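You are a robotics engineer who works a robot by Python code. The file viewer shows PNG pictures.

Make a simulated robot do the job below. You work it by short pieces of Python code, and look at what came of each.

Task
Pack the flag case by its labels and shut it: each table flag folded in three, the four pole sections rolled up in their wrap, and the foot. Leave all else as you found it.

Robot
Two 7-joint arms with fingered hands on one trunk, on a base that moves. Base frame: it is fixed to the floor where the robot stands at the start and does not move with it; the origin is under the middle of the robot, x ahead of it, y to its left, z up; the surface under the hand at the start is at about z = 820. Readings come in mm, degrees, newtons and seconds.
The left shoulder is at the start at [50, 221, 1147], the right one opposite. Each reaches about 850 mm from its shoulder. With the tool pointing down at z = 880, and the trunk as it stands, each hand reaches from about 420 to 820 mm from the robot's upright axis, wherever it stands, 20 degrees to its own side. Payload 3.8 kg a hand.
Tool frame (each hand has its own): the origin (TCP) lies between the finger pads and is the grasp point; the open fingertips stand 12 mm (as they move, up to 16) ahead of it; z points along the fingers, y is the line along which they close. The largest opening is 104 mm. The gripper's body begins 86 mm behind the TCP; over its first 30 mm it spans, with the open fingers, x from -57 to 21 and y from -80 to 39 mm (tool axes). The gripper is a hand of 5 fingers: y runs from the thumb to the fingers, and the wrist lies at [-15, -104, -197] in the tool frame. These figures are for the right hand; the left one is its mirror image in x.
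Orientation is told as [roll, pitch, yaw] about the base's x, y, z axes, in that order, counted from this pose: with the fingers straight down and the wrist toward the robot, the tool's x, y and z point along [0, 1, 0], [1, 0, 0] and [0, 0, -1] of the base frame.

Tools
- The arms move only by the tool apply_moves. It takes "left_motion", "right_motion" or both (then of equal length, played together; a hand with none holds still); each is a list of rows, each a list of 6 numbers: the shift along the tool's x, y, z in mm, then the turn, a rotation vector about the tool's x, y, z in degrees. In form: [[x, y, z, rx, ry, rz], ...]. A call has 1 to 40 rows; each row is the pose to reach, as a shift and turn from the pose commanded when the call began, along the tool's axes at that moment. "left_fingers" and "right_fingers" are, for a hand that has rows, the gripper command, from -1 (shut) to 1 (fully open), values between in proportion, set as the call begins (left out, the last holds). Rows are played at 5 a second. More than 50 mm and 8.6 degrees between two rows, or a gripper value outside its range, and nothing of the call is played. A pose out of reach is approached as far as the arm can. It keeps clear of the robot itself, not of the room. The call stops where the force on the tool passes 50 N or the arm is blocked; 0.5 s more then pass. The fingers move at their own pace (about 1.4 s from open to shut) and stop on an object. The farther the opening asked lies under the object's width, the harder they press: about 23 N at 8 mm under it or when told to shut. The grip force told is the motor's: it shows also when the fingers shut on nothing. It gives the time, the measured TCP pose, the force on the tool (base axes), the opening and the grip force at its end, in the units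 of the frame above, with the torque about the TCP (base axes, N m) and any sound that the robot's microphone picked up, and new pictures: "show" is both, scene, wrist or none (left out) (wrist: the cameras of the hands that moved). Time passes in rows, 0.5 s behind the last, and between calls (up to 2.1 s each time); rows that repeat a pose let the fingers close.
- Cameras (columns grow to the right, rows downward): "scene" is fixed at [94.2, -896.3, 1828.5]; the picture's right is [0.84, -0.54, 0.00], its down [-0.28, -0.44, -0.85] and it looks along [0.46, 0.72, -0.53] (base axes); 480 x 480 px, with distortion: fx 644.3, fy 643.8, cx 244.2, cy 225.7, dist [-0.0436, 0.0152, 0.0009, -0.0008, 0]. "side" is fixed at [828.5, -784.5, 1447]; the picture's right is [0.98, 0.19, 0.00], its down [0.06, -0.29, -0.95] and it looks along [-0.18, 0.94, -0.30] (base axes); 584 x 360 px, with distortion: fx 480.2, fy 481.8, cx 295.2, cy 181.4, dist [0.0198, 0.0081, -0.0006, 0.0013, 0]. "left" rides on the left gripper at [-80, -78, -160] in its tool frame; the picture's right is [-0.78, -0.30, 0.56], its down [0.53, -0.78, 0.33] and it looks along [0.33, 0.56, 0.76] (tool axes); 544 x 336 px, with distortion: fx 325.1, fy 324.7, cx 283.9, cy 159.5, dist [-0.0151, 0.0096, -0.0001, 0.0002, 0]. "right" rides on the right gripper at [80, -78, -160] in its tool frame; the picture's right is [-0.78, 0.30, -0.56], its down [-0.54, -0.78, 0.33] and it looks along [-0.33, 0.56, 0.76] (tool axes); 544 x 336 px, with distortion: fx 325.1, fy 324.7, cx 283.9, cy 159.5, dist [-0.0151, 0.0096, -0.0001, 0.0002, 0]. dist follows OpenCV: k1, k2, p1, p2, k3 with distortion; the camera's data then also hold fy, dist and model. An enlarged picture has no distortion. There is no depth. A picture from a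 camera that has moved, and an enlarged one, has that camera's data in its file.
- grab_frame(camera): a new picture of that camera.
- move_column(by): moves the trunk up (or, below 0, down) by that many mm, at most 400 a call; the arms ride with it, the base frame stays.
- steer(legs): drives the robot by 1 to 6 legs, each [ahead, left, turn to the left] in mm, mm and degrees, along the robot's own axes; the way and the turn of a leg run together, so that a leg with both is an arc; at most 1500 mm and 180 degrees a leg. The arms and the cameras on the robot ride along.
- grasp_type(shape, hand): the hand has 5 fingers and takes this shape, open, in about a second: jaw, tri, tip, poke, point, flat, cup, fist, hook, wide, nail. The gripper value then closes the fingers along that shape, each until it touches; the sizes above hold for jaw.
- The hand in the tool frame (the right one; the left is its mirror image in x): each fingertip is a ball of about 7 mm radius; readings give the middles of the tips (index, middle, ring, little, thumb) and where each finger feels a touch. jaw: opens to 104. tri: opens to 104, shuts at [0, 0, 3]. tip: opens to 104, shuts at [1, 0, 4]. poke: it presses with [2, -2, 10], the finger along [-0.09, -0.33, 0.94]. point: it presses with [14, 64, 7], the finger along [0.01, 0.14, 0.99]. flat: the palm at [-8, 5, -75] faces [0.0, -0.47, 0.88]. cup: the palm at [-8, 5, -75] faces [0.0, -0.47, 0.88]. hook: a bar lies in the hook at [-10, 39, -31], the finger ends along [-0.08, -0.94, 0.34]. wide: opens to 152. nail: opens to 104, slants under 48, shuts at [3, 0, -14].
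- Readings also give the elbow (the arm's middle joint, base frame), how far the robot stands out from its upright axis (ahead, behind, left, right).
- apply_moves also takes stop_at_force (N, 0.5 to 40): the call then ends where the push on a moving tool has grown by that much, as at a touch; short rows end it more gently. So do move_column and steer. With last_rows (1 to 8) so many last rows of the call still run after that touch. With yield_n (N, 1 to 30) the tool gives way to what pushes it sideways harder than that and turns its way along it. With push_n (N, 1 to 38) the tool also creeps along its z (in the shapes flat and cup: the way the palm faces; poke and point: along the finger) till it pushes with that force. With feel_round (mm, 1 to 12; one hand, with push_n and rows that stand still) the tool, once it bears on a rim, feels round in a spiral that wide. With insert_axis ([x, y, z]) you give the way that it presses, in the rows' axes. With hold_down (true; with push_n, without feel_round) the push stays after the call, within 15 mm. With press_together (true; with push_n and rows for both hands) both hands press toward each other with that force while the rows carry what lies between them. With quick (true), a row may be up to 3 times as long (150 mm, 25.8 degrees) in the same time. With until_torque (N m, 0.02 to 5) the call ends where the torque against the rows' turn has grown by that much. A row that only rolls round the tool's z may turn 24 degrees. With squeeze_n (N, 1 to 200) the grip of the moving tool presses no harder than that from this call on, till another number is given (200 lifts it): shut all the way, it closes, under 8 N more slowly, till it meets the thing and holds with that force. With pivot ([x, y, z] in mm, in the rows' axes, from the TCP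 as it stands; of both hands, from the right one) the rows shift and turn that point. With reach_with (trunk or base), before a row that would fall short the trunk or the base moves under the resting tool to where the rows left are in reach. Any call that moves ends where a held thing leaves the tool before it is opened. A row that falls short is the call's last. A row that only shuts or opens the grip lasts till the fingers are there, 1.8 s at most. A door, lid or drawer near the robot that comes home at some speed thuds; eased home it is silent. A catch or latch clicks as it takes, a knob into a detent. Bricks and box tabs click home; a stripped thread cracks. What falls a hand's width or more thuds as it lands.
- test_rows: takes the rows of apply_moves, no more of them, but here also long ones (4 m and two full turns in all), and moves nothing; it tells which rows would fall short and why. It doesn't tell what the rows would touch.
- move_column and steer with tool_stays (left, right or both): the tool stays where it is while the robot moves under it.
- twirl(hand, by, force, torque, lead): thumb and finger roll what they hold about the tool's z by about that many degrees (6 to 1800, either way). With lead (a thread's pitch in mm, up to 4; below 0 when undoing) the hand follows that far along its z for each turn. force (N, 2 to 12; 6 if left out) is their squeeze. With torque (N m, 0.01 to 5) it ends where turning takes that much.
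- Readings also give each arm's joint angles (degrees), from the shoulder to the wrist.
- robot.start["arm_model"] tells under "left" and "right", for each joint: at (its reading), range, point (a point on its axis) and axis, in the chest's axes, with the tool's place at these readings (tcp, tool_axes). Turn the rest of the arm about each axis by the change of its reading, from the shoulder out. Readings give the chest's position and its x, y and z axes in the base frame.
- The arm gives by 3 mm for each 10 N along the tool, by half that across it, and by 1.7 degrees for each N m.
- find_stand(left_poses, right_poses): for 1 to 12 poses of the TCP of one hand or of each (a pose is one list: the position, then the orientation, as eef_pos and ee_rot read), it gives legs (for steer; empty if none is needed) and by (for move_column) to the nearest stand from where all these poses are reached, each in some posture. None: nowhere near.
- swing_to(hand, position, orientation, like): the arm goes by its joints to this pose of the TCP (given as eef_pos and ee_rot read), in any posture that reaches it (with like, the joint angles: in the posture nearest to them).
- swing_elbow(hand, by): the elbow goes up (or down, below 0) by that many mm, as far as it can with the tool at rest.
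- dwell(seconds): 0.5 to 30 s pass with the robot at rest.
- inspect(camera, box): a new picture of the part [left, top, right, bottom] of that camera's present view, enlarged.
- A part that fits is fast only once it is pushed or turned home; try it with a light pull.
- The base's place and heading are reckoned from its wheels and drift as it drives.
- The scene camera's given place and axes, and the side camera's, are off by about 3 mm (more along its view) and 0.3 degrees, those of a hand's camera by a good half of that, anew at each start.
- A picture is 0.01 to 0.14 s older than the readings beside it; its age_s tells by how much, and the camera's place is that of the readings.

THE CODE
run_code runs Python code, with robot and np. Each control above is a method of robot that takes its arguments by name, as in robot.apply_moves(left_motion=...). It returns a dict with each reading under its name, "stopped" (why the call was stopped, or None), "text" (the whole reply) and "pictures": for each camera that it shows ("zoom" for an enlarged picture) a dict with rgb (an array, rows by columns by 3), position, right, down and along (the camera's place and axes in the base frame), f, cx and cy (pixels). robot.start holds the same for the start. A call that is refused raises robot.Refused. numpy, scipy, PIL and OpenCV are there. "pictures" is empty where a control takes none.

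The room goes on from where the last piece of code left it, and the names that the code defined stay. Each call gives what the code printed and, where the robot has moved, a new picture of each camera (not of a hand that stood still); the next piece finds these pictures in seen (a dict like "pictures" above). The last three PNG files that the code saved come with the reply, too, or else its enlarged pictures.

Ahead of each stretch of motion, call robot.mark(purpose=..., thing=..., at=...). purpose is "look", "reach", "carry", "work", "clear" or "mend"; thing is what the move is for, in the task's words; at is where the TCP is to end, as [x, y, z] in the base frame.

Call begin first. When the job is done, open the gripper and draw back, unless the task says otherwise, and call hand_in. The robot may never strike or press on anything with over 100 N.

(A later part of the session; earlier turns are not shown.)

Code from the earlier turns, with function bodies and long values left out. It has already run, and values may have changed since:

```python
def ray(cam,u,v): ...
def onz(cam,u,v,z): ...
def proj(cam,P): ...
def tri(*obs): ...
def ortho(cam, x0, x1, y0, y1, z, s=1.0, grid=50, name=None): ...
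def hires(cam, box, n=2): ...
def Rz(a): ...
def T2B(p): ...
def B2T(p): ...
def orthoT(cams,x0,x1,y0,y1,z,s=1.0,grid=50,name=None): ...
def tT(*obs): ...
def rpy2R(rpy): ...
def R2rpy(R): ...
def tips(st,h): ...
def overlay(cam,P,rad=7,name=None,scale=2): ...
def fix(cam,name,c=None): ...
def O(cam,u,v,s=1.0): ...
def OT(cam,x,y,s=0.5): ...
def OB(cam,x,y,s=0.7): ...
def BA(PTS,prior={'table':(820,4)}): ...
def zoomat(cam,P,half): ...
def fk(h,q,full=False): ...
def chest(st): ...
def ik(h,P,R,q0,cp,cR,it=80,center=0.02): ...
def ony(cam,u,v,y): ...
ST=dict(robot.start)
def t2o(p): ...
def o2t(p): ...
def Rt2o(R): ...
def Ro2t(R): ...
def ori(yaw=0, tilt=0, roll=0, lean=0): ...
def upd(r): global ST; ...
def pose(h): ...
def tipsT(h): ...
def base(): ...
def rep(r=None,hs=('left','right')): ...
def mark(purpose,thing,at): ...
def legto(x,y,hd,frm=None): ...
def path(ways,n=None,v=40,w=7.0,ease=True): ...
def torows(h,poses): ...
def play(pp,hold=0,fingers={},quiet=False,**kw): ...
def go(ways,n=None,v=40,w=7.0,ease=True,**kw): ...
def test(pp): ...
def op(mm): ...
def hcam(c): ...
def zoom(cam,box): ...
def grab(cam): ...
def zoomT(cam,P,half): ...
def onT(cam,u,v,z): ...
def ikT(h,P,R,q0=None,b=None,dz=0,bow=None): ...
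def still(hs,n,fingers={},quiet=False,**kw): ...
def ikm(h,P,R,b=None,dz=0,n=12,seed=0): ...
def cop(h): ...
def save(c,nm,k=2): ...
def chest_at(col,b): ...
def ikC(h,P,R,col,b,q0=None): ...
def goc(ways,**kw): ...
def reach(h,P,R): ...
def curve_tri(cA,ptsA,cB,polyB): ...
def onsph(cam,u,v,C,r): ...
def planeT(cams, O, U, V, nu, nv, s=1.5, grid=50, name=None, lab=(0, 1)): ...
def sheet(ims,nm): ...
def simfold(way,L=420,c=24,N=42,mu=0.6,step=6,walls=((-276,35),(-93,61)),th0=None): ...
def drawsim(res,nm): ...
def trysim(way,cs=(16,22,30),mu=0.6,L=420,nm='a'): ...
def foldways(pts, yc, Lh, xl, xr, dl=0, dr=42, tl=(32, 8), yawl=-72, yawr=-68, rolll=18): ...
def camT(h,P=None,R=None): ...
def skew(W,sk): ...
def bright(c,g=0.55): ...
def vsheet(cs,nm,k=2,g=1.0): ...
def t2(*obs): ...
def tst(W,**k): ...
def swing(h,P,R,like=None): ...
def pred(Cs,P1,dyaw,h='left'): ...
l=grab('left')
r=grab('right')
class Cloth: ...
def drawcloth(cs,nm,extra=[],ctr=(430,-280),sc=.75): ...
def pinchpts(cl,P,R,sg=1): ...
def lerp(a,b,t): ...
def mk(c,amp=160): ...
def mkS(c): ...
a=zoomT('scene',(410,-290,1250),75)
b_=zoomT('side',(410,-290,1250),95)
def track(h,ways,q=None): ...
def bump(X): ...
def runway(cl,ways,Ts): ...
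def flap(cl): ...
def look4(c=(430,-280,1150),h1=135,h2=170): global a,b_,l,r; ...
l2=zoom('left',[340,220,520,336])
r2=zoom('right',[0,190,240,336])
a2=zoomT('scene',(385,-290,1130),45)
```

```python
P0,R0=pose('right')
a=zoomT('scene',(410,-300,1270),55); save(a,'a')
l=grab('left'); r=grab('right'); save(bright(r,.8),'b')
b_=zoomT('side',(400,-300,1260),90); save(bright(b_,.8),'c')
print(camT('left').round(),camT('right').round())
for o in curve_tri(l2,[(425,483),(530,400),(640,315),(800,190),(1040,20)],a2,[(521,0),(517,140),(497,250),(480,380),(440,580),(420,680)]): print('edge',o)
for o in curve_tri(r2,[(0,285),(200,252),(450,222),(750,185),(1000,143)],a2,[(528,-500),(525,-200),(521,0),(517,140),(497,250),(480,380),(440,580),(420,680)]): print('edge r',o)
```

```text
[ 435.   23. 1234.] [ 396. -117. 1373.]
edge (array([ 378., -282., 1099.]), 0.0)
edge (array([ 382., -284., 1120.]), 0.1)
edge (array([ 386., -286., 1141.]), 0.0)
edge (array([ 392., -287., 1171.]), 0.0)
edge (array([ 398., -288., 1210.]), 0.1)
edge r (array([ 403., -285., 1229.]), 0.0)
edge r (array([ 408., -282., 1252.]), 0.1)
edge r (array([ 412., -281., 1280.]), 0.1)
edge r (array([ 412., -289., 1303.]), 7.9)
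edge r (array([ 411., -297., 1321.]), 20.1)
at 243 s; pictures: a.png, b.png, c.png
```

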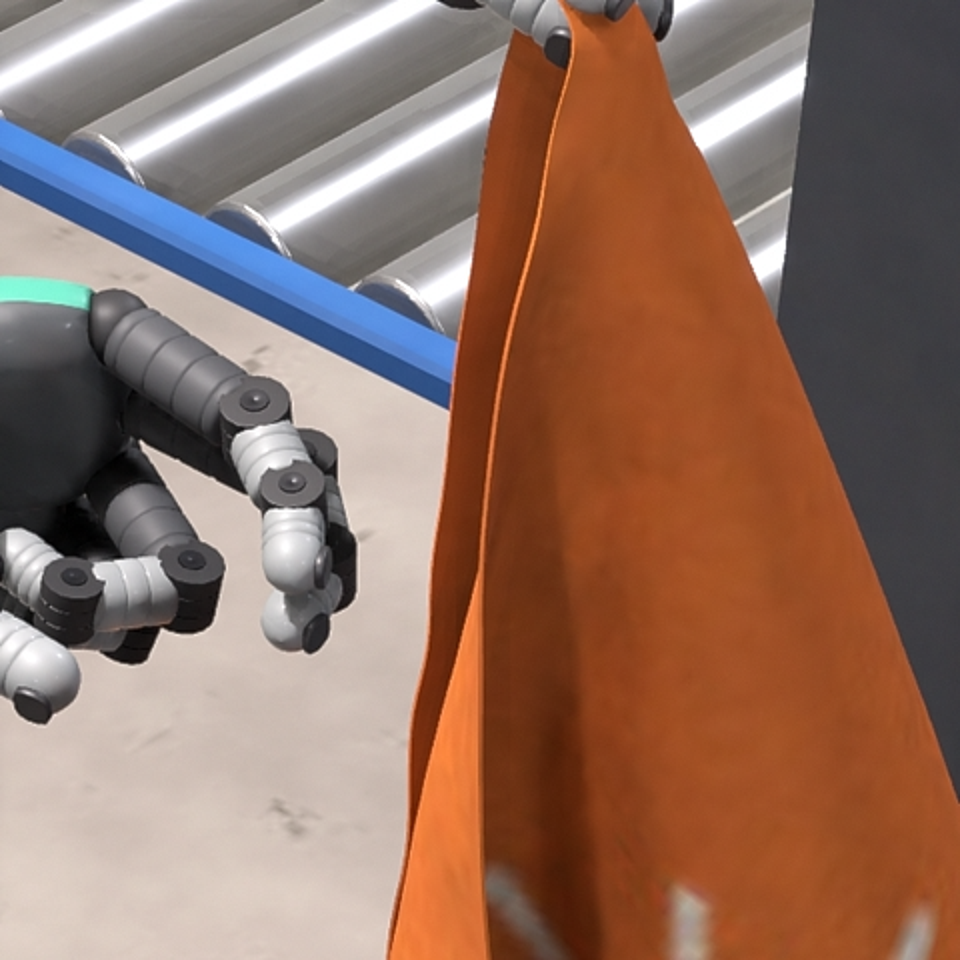

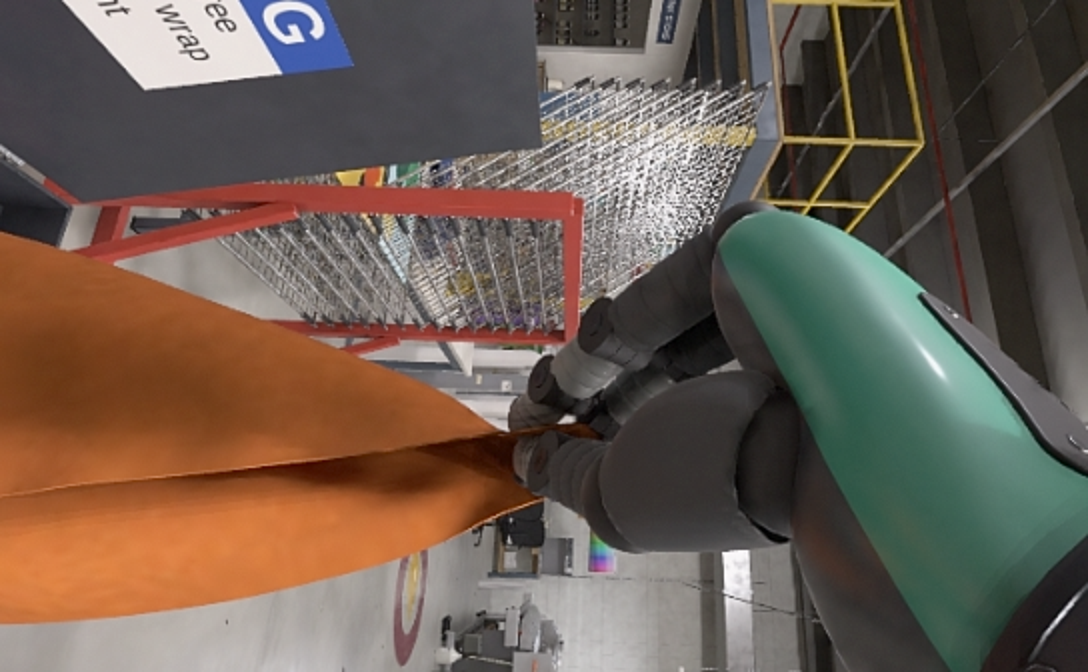

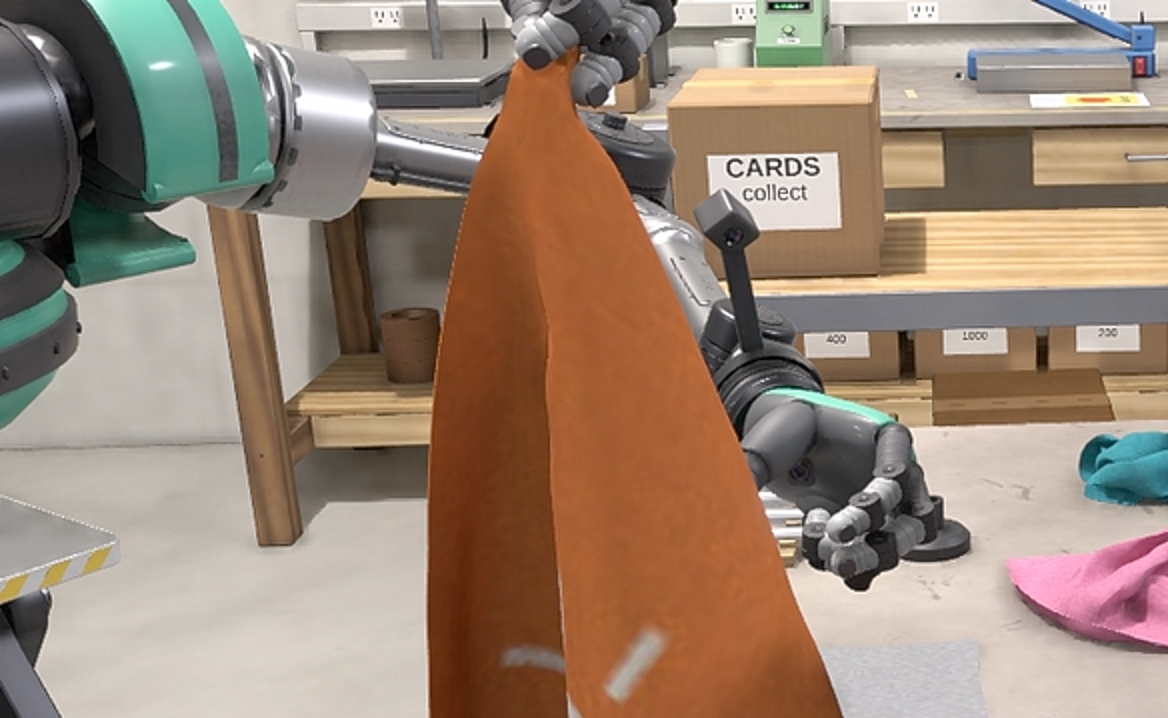

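```python
Rr=ori(-42,15,-55);Rl=ori(30,0,-85)
W={'right':[([415,-305,1366],ori(-29,15,-55)),([400,-300,1365],Rr)],'left':[([400,-160,1175],ori(8,0,-82)),([352,-226,1215],Rl)]}
print(tst(W,v=25,w=5.5))
print(track('right',W['right']),track('left',W['left']))
q,e,an,el=ikT('right',*W['right'][-1]);wr_=np.array(W['right'][-1][0])+Rr@[-15,-104,-197];cl_=camT('left',*W['left'][-1])
seg=np.linspace(el,wr_,30);print(el.round(),wr_.round(),cl_.round(),np.linalg.norm(seg-cl_,axis=1).min().round())
W2={'right':W['right']+[W['right'][-1]]*2,'left':W['left']+[([420,-268,1215],Rl),([400,-250,1115],Rl)]}
print(tst(W2,v=25,w=5.5))
```

```text
every row is in reach
([114, -23, -92, 28, 33, -107, 26], np.float64(9.3), array([  93., -178., 1378.])) ([13, -2, -40, 127, -54, -72, 125], 0, array([ 119.,  137., 1000.]))
[  94. -179. 1375.] [ 403.  -98. 1459.] [ 208. -133. 1309.] 96.0
every row is in reach
at 243 s; pictures: scene, side
```

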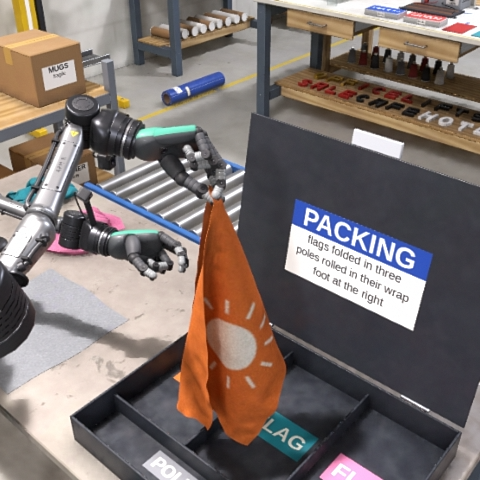

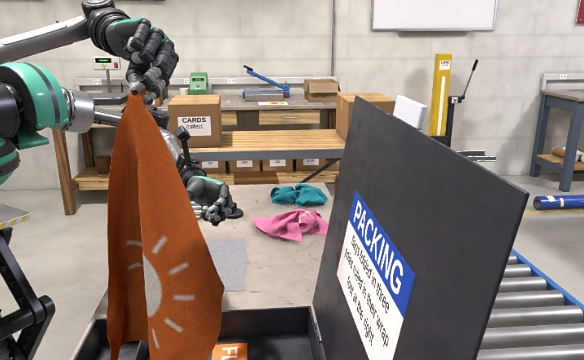

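```python
W={'right':[([410,-312,1366],ori(-29,15,-55)),([390,-315,1365],Rr)],'left':[([395,-170,1175],ori(8,0,-82)),([342,-241,1215],Rl)]}
mark('mend','orange flag',[342,-241,1215])
r_=goc(W,v=25,w=5.5,hold=5,fingers={'left':op(32)})
print(ST['right_fingertips'],tipsT('left'))
l=grab('left'); save(bright(l,.85),'a')
r=grab('right'); save(bright(r,.8),'b')
a=zoomT('scene',(370,-270,1200),70); save(a,'c')
```

```text
| left_mean force: [-0.18, 0.27, -0.02]
  | right_mean force: [0.27, -0.15, -0.14]
  | left joints allow a turn about the tool's z of: [360.0, -50.0]
  | right joints allow a turn about the tool's z of: [20.0, -50.0]
right P [ 389.4 -315.5 1363.9] rpy [-55.4 -14.9 -42.1] F [0.2, 0.8, -0.7] w 0.0 g 11.6 q [112, -17, -89, 39, 30, -111, 27]
left P [ 341.  -241.1 1215. ] rpy [-85.3  -0.3  29.8] F [0.9, -0.1, -0.9] w 32.0 g 0.1 q [31, 13, -54, 124, -45, -89, 140]
base [-72.7  33.7 -34.9] chest [ -89.8   44.6 1285. ] bow 1.6 t 246.6
[[9.1, 5.1, 5.1], [-9.9, -3.7, 2.2], [-24.8, -3.7, -65.2], [-36.2, -5.0, -70.0], [2.0, -5.1, 2.9]] [[ 363.1 -234.5 1223.7]
 [ 362.6 -232.  1206. ]
 [ 306.9 -195.2 1194.2]
 [ 302.7 -188.6 1183.5]
 [ 321.7 -255.5 1214.4]]
at 248 s; pictures: scene, right, left, side, a.png, b.png, c.png
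```

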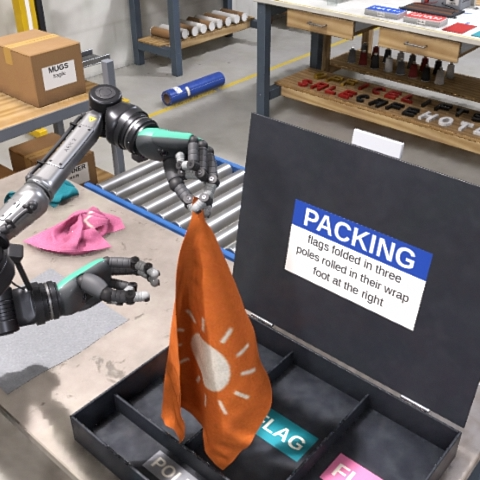

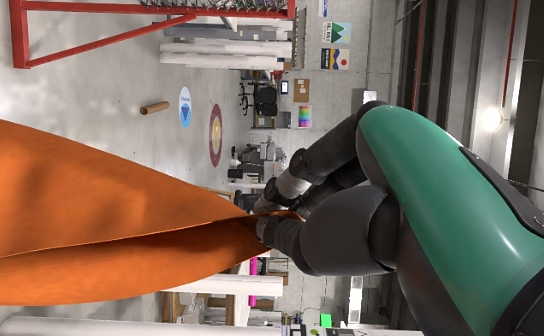

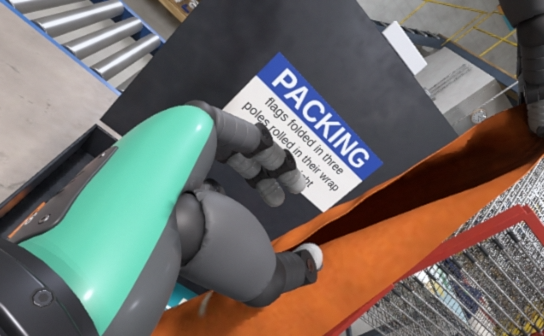

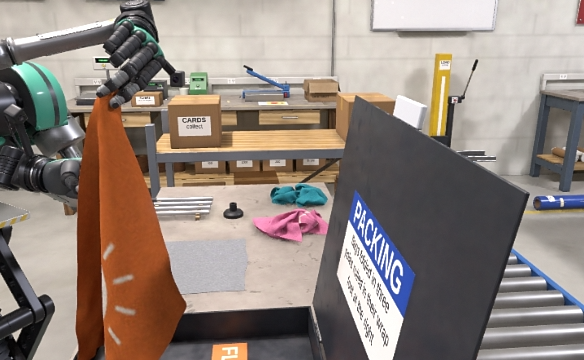

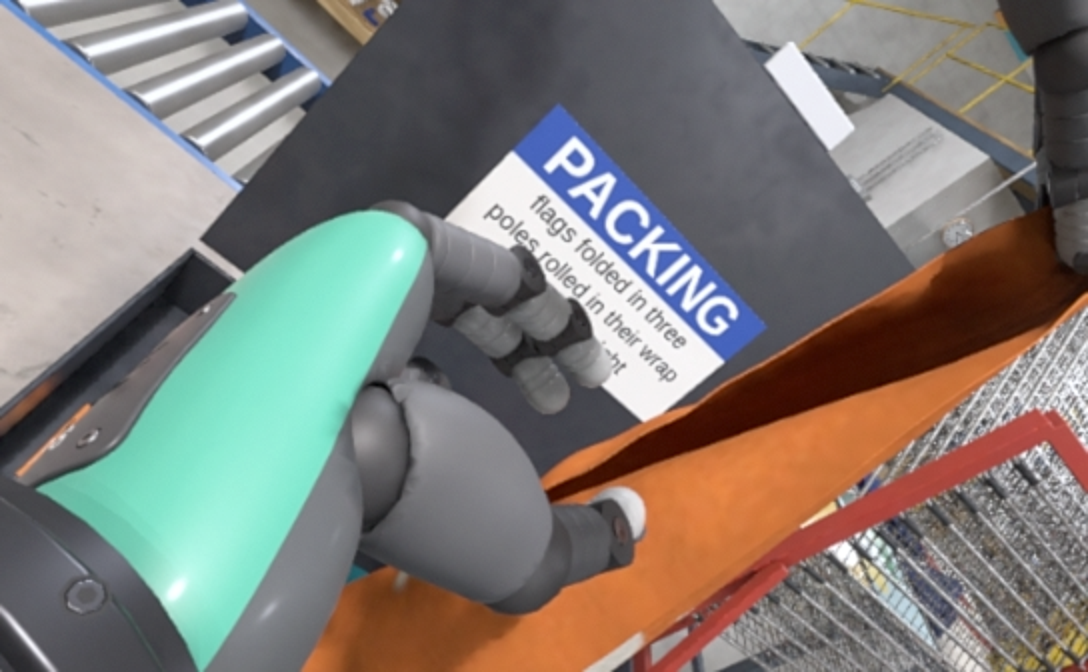

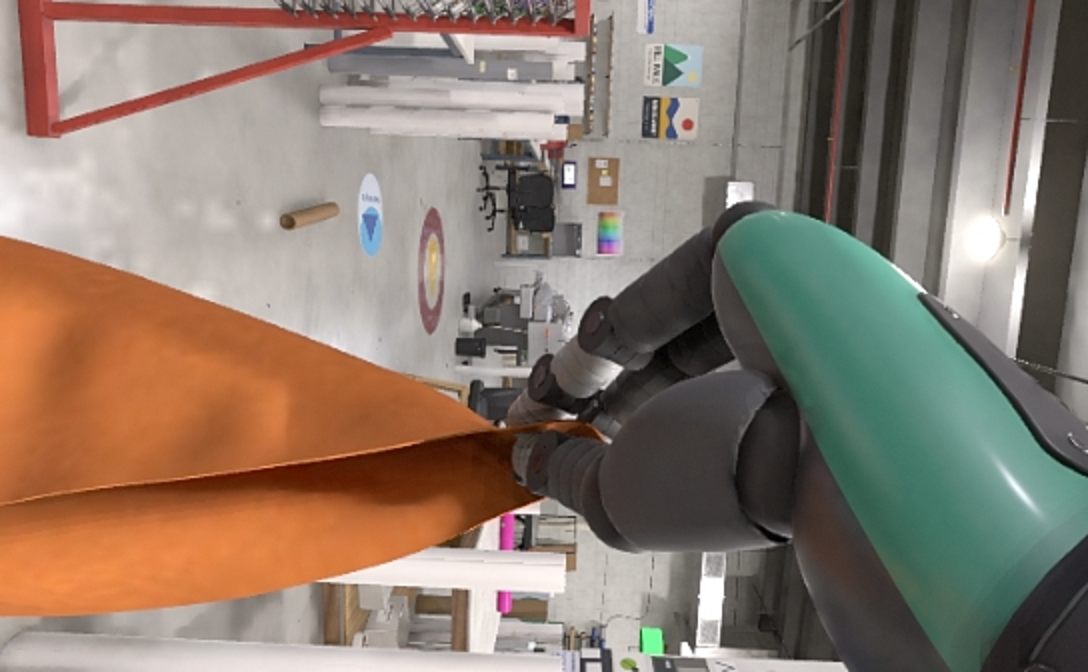

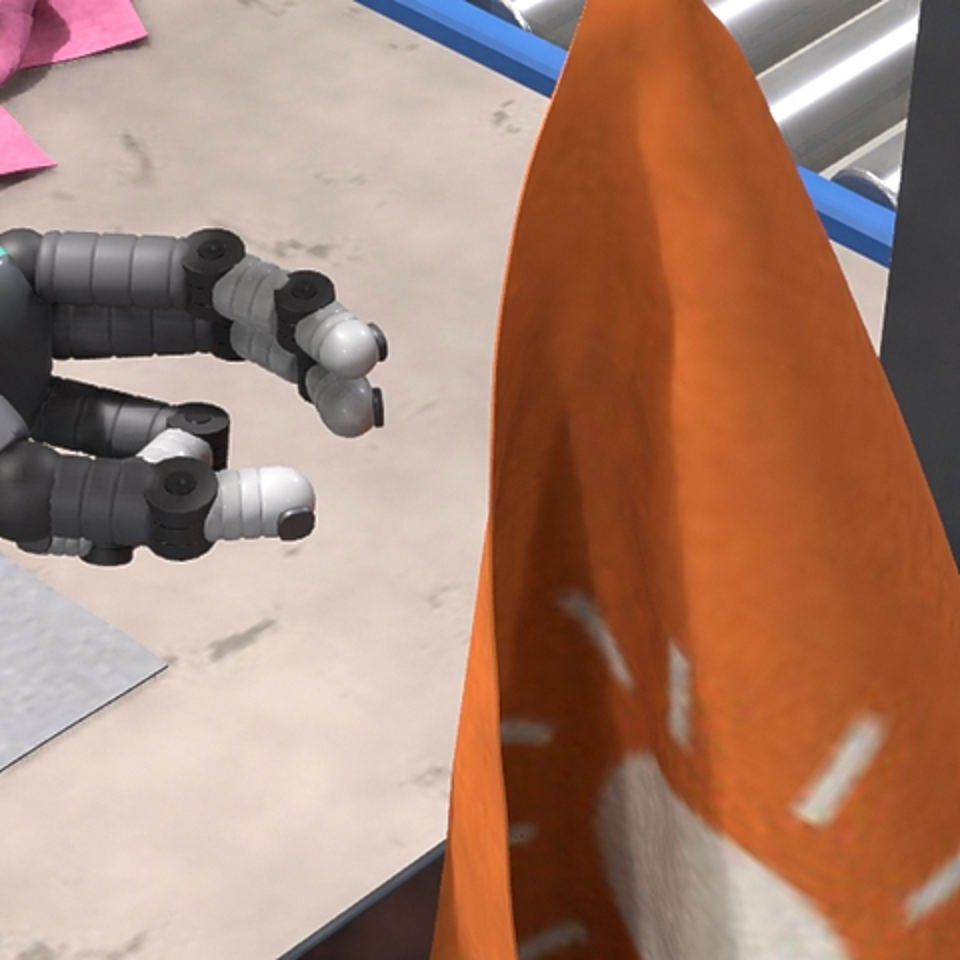

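```python
l=grab('left'); r=grab('right')
l2=zoom('left',[260,130,460,290]); save(bright(l2,.75),'a')
E=curve_tri(r,[(0,502),(80,491),(150,482),(300,465),(400,446)],l,[(548,492),(600,465),(650,430),(700,400),(800,345),(900,280),(1040,210)])
for o in E: print('edge',o)
for o in E:
    p=o[0];best=None
    poly=np.array([(550,502),(600,485),(700,445),(850,395),(1000,345)])/2
    dense=np.concatenate([np.linspace(poly[i],poly[i+1],40) for i in range(4)])
    uv=proj(l,T2B(p[None]))[0];d=np.linalg.norm(dense-uv,axis=1).min()
    print('gap',round(d*((T2B(p)-l['position'])@l['along'])/l['f'],1))
print(B2T(l['position']).round())
```

```text
edge (array([ 381., -279., 1231.]), 0.0)
edge (array([ 383., -282., 1248.]), 0.2)
edge (array([ 385., -285., 1264.]), 0.2)
edge (array([ 390., -289., 1300.]), 0.2)
edge (array([ 394., -294., 1325.]), 0.1)
gap 15.0
gap 17.8
gap 20.3
gap 28.5
gap 32.8
[ 198. -147. 1307.]
at 250 s; pictures: a.png
```

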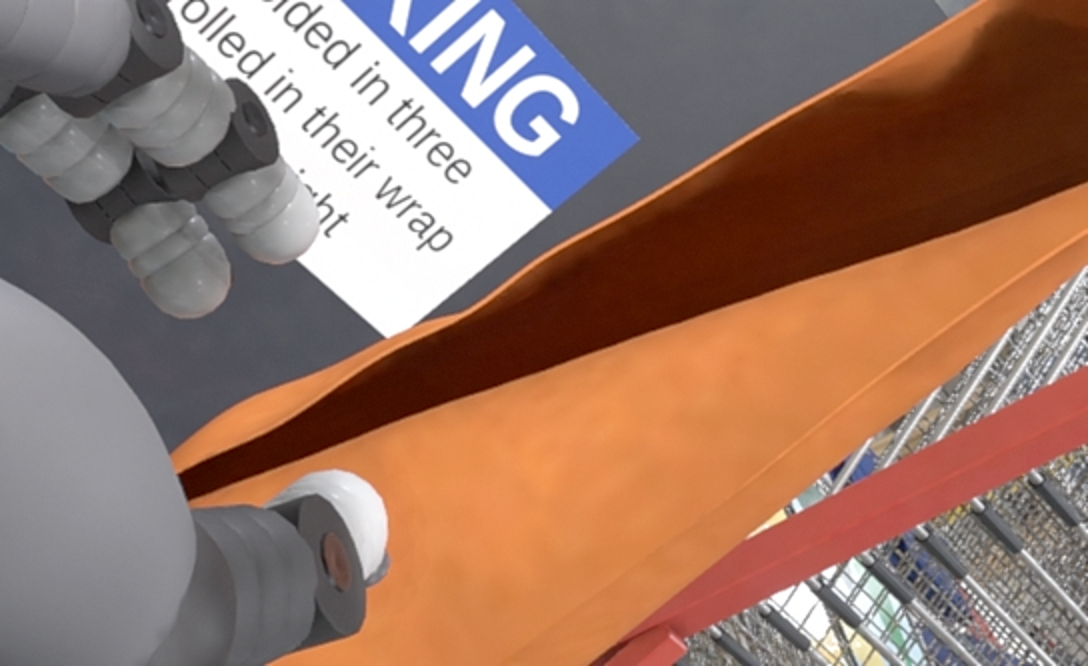

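```python
off=pose('left')[0]-tipsT('left')[4];print(off)
th=[(350,-274,1238),(375,-290.5,1241),(398,-305,1238),(393,-302,1190),(381,-293,1140)]
W={'left':[(np.array(p)+off,Rl) for p in th]}
mark('mend','orange flag',W['left'][-1][0])
r_=goc(W,v=16,hold=3)
print(ST['right_fingertips'],tipsT('left'))
l=grab('left'); save(bright(l,.85),'a')
l2=zoom('left',[220,140,400,280]); save(bright(l2,.75),'b')
a=zoomT('scene',(380,-280,1150),70); save(a,'c')
```

```text
[19.3 14.4  0.6]
  | left_mean force: [0.26, -0.01, -0.06]
  | right_mean force: [0.22, -0.32, -0.61]
  | left joints allow a turn about the tool's z of: [360.0, -80.0]
left P [ 401.  -277.7 1140.1] rpy [-84.9   0.   30.4] F [0.0, 0.1, -0.3] w 32.0 g 0.0 q [30, 13, -52, 108, -46, -76, 152]
base [-72.7  33.7 -34.9] chest [ -89.5   45.3 1285.3] bow 1.6 t 253.7
[[9.1, 5.1, 5.1], [-9.9, -3.7, 2.2], [-24.8, -3.7, -65.2], [-36.2, -5.0, -70.0], [2.0, -5.1, 2.9]] [[ 423.1 -270.9 1148.7]
 [ 422.4 -268.4 1130.9]
 [ 366.2 -232.1 1119.8]
 [ 361.9 -225.5 1109.1]
 [ 381.8 -292.3 1139.6]]
at 255 s; pictures: scene, left, side, a.png, b.png, c.png
```

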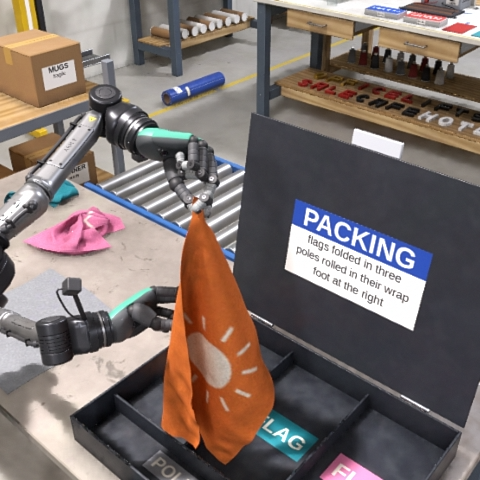

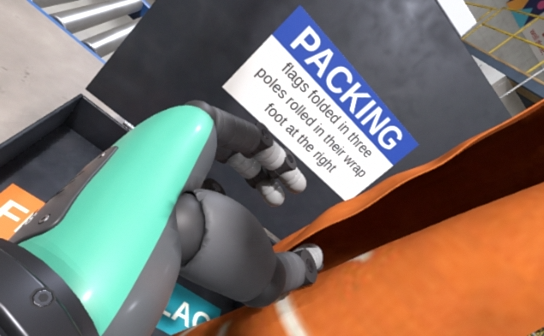

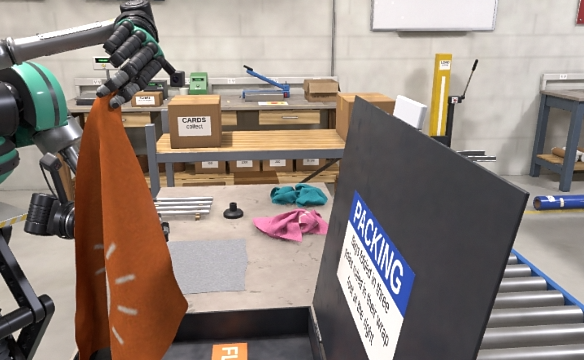

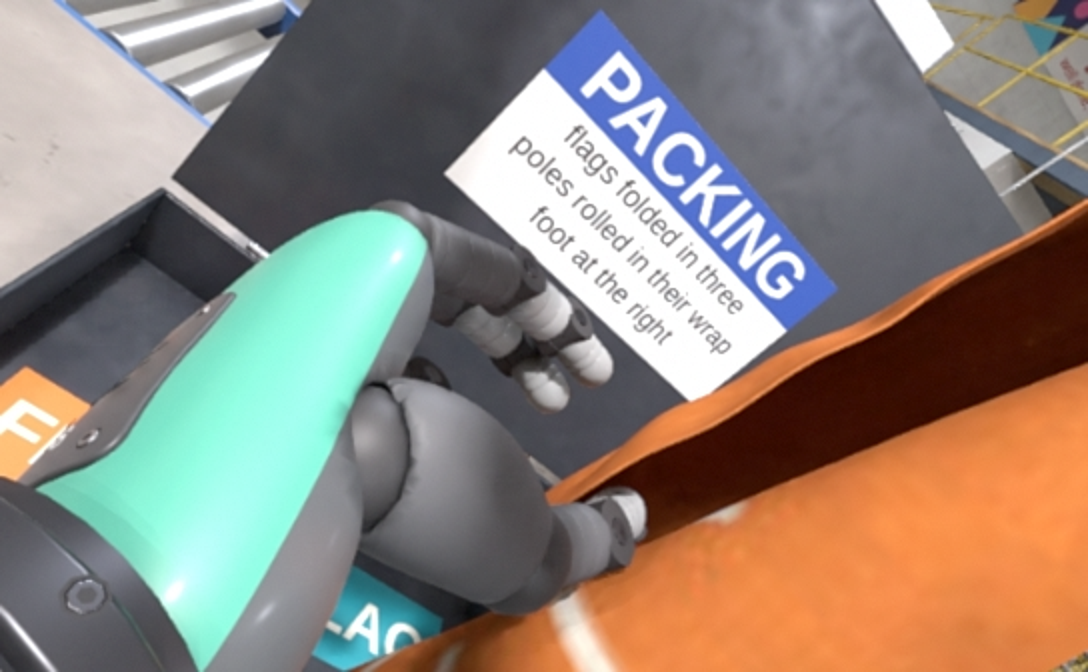

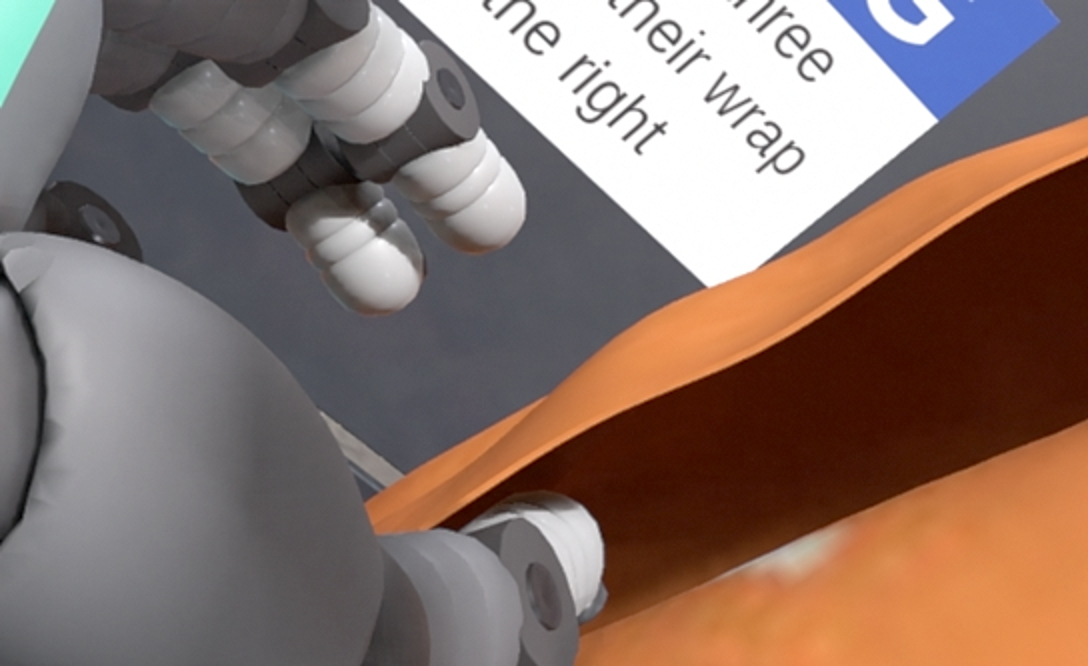

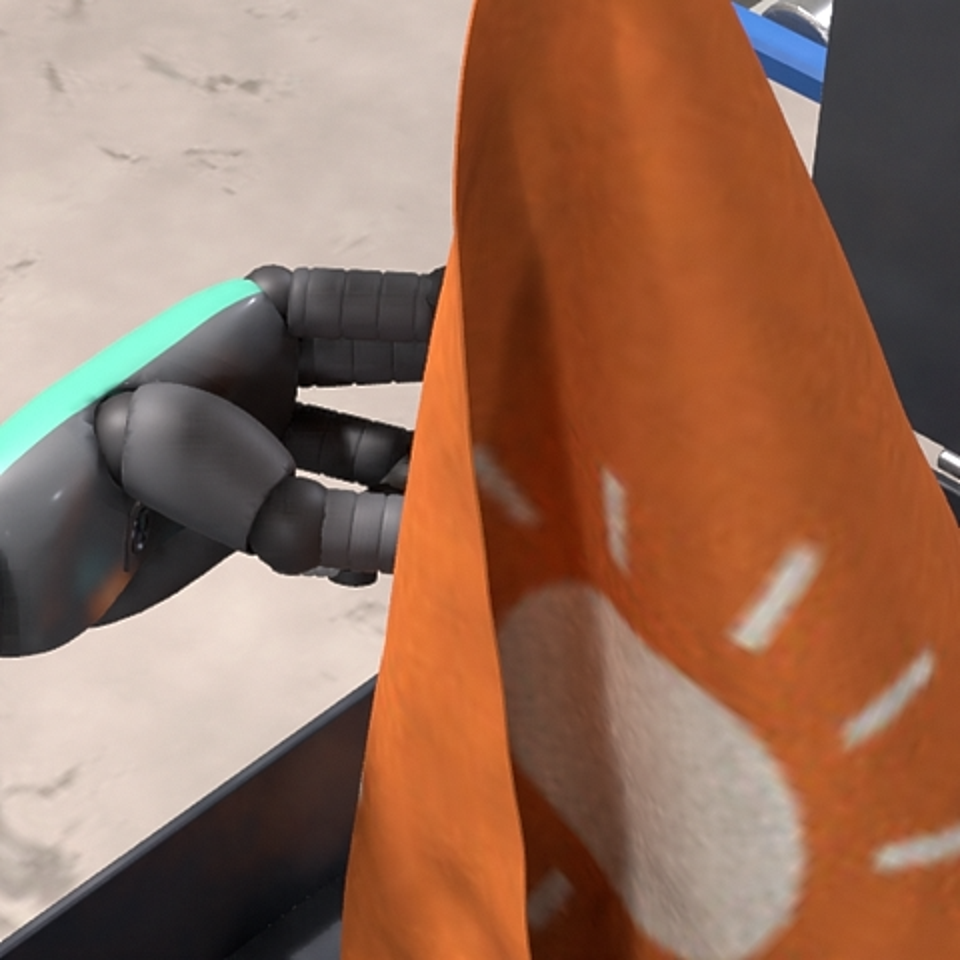

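```python
l=grab('left'); r=grab('right');l2=zoom('left',[220,140,400,280])
save(bright(l2,.75),'a'); save(bright(r,.8),'b')
th=tipsT('left')[4]
for uv in ((445,522),(500,478),(560,440),(700,378),(860,285),(1088,158)):
    o,d=ray(l2,uv[0]/2,uv[1]/2);o=B2T(o);d=B2T(d)
    out=[]
    for x in (355,365,375,385):
        p=o+d*(x-o[0])/d[0];out.append((p.round().tolist(),(proj(a,T2B(p[None]))[0]*2).round().tolist()))
    print(uv,out)
print(th)
```

```text
(445, 522) [([355.0, -262.0, 1158.0], [353.0, 475.0]), ([365.0, -270.0, 1150.0], [409.0, 494.0]), ([375.0, -277.0, 1143.0], [463.0, 512.0]), ([385.0, -285.0, 1135.0], [517.0, 530.0])]
(500, 478) [([355.0, -261.0, 1166.0], [348.0, 449.0]), ([365.0, -269.0, 1159.0], [404.0, 465.0]), ([375.0, -276.0, 1152.0], [458.0, 481.0]), ([385.0, -284.0, 1145.0], [512.0, 496.0])]
(560, 440) [([355.0, -261.0, 1173.0], [346.0, 425.0]), ([365.0, -269.0, 1167.0], [401.0, 439.0]), ([375.0, -276.0, 1160.0], [456.0, 453.0]), ([385.0, -284.0, 1154.0], [510.0, 466.0])]
(700, 378) [([355.0, -263.0, 1186.0], [349.0, 383.0]), ([365.0, -271.0, 1181.0], [405.0, 393.0]), ([375.0, -279.0, 1177.0], [460.0, 403.0]), ([385.0, -286.0, 1172.0], [515.0, 413.0])]
(860, 285) [([355.0, -264.0, 1202.0], [346.0, 331.0]), ([365.0, -271.0, 1199.0], [402.0, 336.0]), ([375.0, -279.0, 1195.0], [457.0, 340.0]), ([385.0, -287.0, 1192.0], [513.0, 345.0])]
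(1088, 158) [([355.0, -265.0, 1222.0], [343.0, 264.0]), ([365.0, -273.0, 1220.0], [399.0, 262.0]), ([375.0, -281.0, 1219.0], [456.0, 261.0]), ([385.0, -288.0, 1218.0], [512.0, 259.0])]
[ 381.8 -292.3 1139.6]
at 255 s; pictures: a.png, b.png
```

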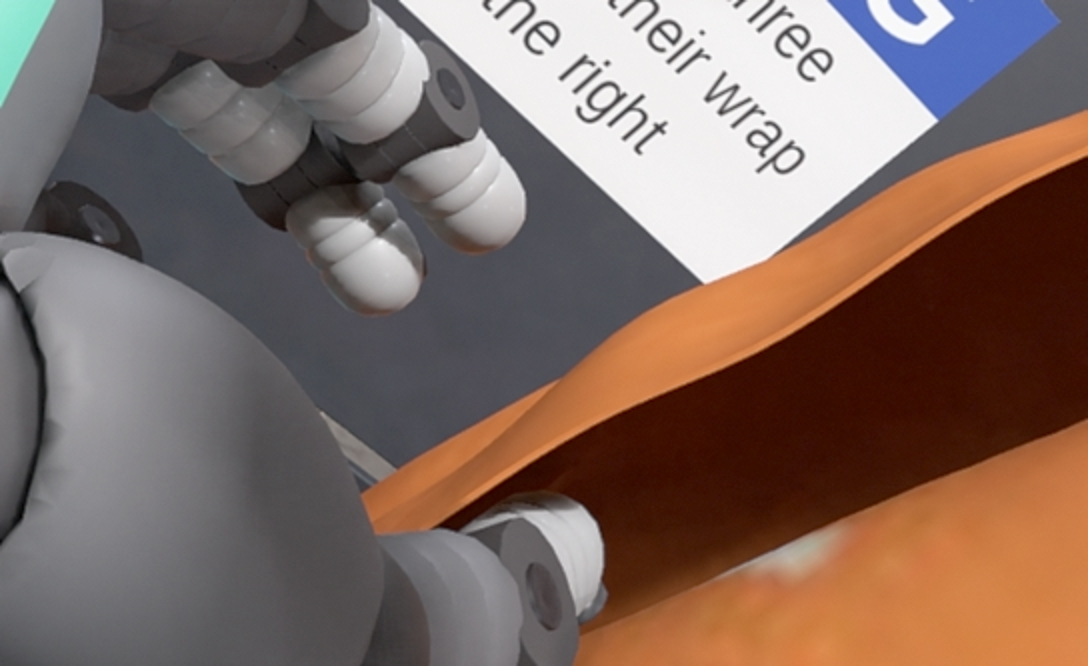

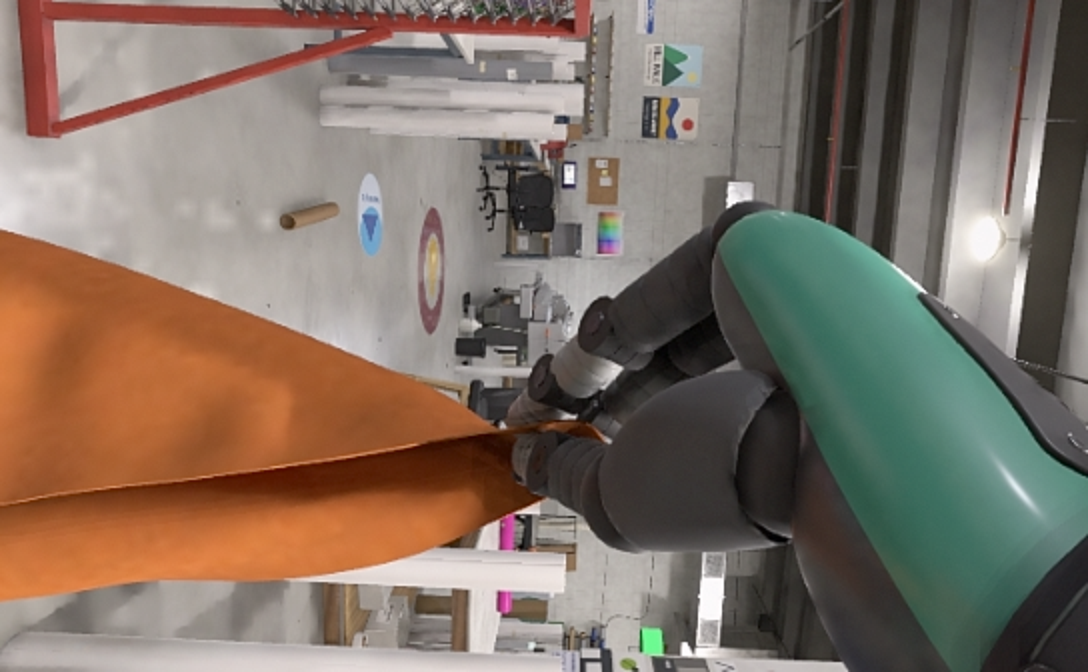

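```python
r_=goc({'left':[(np.array([373,-286.5,1117])+off,Rl)]},v=12,hold=1,quiet=True)
l2=zoom('left',[220,140,400,280]); save(bright(l2,.75),'a')
r_=still(['left'],5,fingers={'left':-1},squeeze_n=12)
print(ST['left_fingertips'])
l2=zoom('left',[220,140,400,280]); save(bright(l2,.75),'b')
a=zoomT('scene',(380,-280,1120),45); save(a,'c')
```

```text
| left_mean force: [-0.02, -0.14, 0.23]
  | right_mean force: [-0.07, 0.28, -0.7]
  | left joints allow a turn about the tool's z of: [360.0, -90.0]
left P [ 392.2 -271.7 1118.5] rpy [-84.8  -0.1  29.8] F [1.2, -0.2, 0.7] w 0.0 g 11.9 q [27, 14, -53, 108, -49, -74, 154]
base [-72.7  33.7 -34.9] chest [ -89.4   45.4 1285.3] bow 1.6 t 259.2
[[-7.9, 1.1, 3.7], [8.4, 1.6, 5.0], [24.4, -7.1, -61.0], [36.4, -8.4, -67.4], [1.8, -8.2, 4.0]]
at 259 s; pictures: scene, left, side, a.png, b.png, c.png
```

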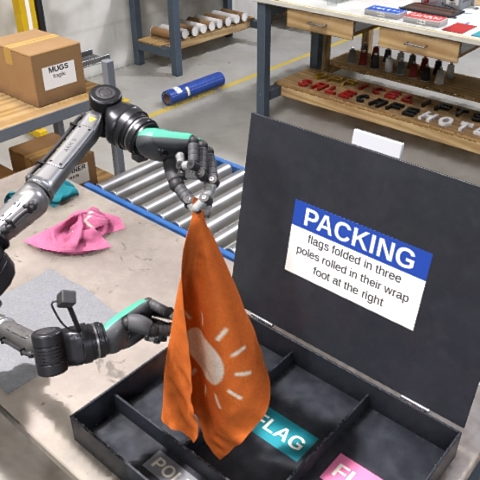

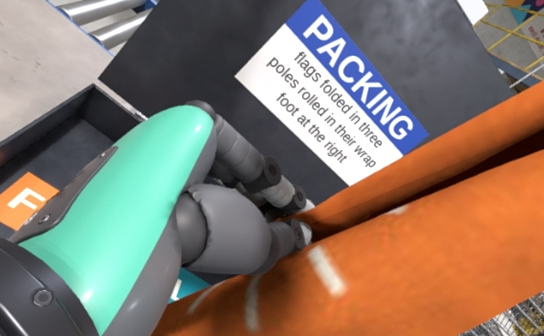

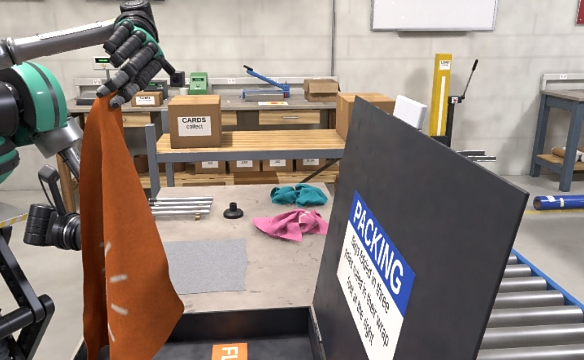

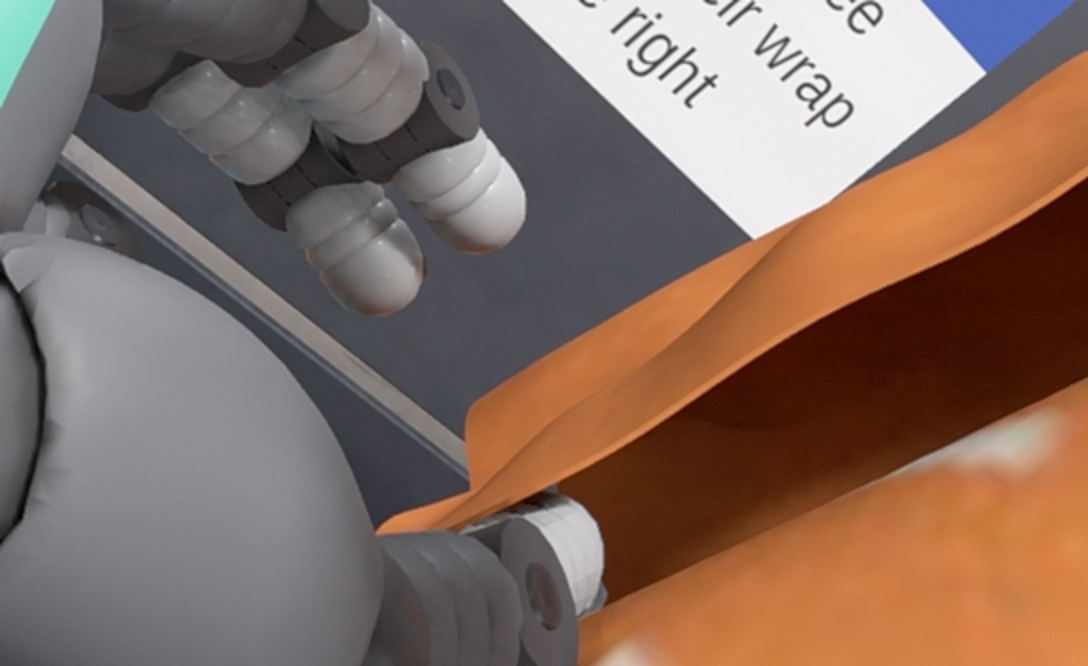

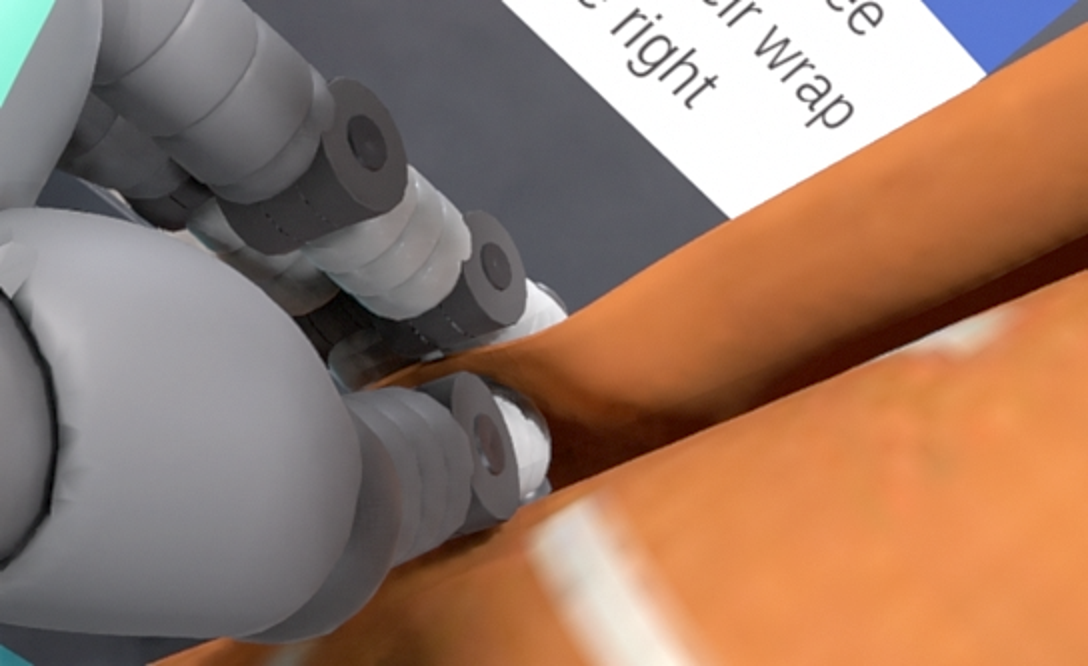

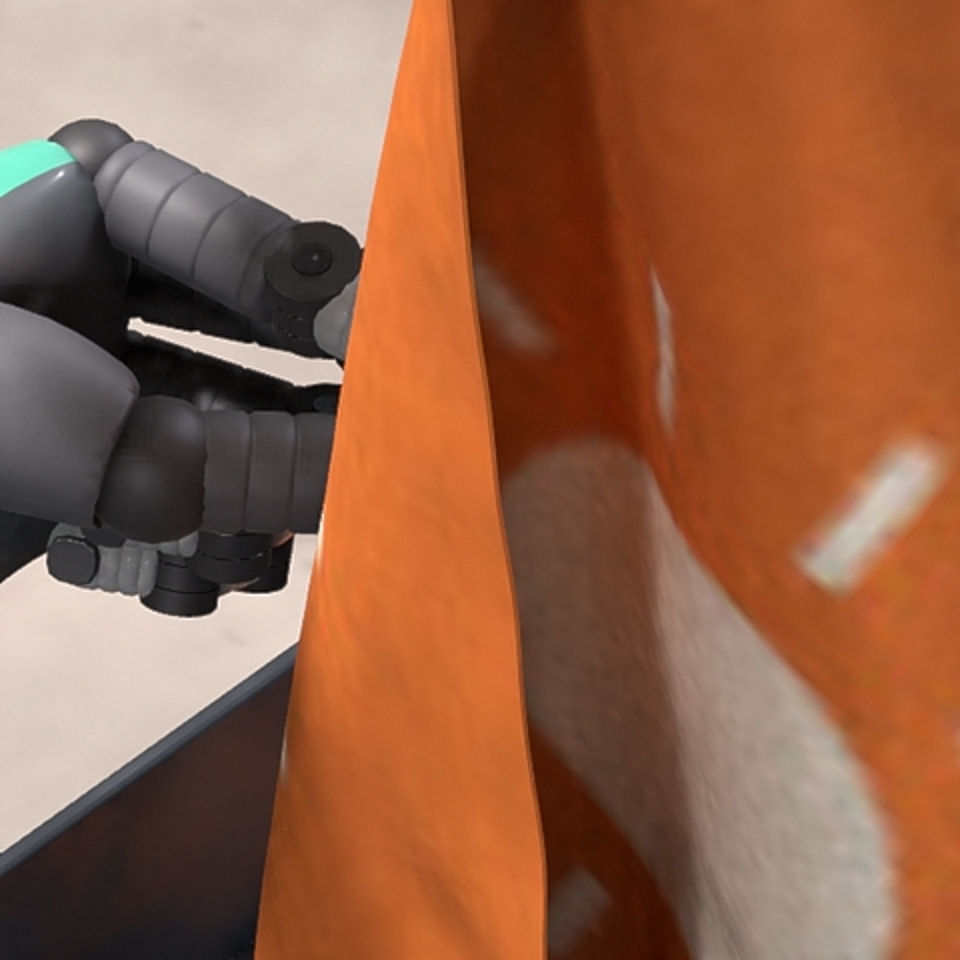

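```python
W={'right':[([389,-305,1372],ori(-48,17,-42)),([388,-285,1380],ori(-58,21,-24)),([388,-258,1385],ori(-74,28,0))],
   'left':[([490,-222,1178],ori(5,5,-60)),([580,-215,1268],ori(-38,15,-18)),([628,-258,1385],ori(-81,28,27))]}
pp=path(W,v=28,w=6)
print([round(np.linalg.norm(p-q)) for (p,R),(q,S) in zip(pp['left'],pp['right'])])
print([round(np.linalg.norm(camT('left',p,R)-camT('right',q,S))) for (p,R),(q,S) in zip(pp['left'],pp['right'])])
print(tst(W,v=28,w=6))
print(track('right',W['right']),track('left',W['left']))
```

```text
[247, 243, 239, 238, 236, 235, 234, 232, 231, 231, 231, 232, 232, 233, 233, 233, 233, 233, 232, 232, 232, 233, 234, 236, 239, 240]
[247, 224, 197, 172, 148, 126, 107, 96, 87, 79, 73, 68, 65, 64, 64, 64, 65, 66, 68, 70, 73, 77, 81, 85, 90, 91]
every row is in reach
([133, -6, -105, 63, 70, -105, 93], 0, array([  32., -234., 1469.])) ([97, 24, -52, 51, 68, -54, -27], 0, array([ 349.,  126., 1327.]))
at 259 s; pictures: scene, side
```

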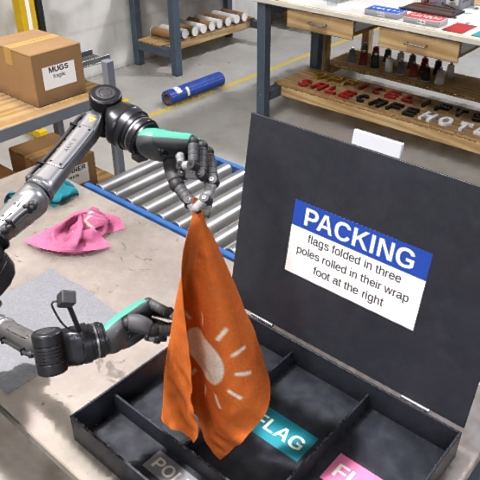

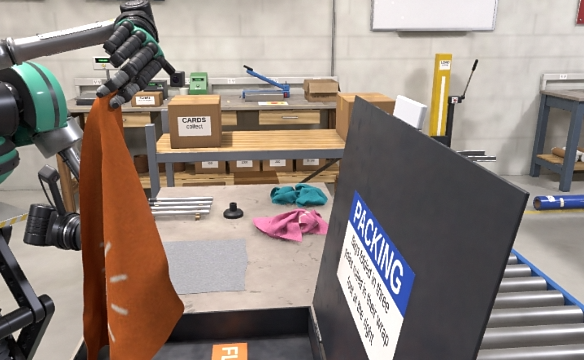

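```python
def bodypts(h,P,R):
    sg=-1 if h=='left' else 1
    T=lambda p:np.array(P)+R@(np.array(p,float)*[sg,1,1])
    cam=T([80,-78,-160]);wr=T([-15,-104,-197]);mount=T([15,-85,-165]);palm=T([-15,0,-90]);out=[(cam,24)]
    out+=[(p,8) for p in np.linspace(mount,cam,5)];out+=[(p,40) for p in np.linspace(palm,wr,6)];out+=[(p,18) for p in np.linspace(T([0,0,-12]),T([0,0,-70]),4)]
    return np.array([p for p,_ in out]),np.array([r for _,r in out])
def gaps(pp):
    g=[]
    for (p,R),(q,S) in zip(pp['left'],pp['right']):
        A,ra=bodypts('left',p,R);B,rb=bodypts('right',q,S);g.append(round((np.linalg.norm(A[:,None]-B[None],axis=2)-ra[:,None]-rb[None]).min()))
    return g
print(gaps(pp))
W={'right':[([389,-305,1378],ori(-46,18,-22)),([388,-290,1385],ori(-60,24,3)),([388,-258,1385],ori(-74,28,0))],
   'left':[([480,-225,1165],ori(5,5,-62)),([575,-205,1262],ori(-42,15,-18)),([628,-258,1385],ori(-81,28,27))]}
pp=path(W,v=28,w=6)
print([round(np.linalg.norm(p-q)) for (p,R),(q,S) in zip(pp['left'],pp['right'])]);print(gaps(pp));print(tst(W,v=28,w=6))
```

```text
[199, 176, 149, 124, 100, 78, 59, 48, 39, 31, 25, 20, 17, 16, 16, 16, 17, 18, 20, 22, 25, 26, 28, 31, 34, 36]
[248, 247, 246, 246, 246, 246, 244, 243, 243, 242, 242, 242, 242, 241, 241, 240, 239, 238, 236, 234, 233, 233, 233, 235, 238, 240]
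[201, 184, 164, 147, 133, 122, 114, 106, 100, 94, 90, 86, 83, 81, 79, 78, 75, 67, 59, 52, 47, 43, 41, 41, 37, 36]
every row is in reach
at 259 s; pictures: scene, side
```

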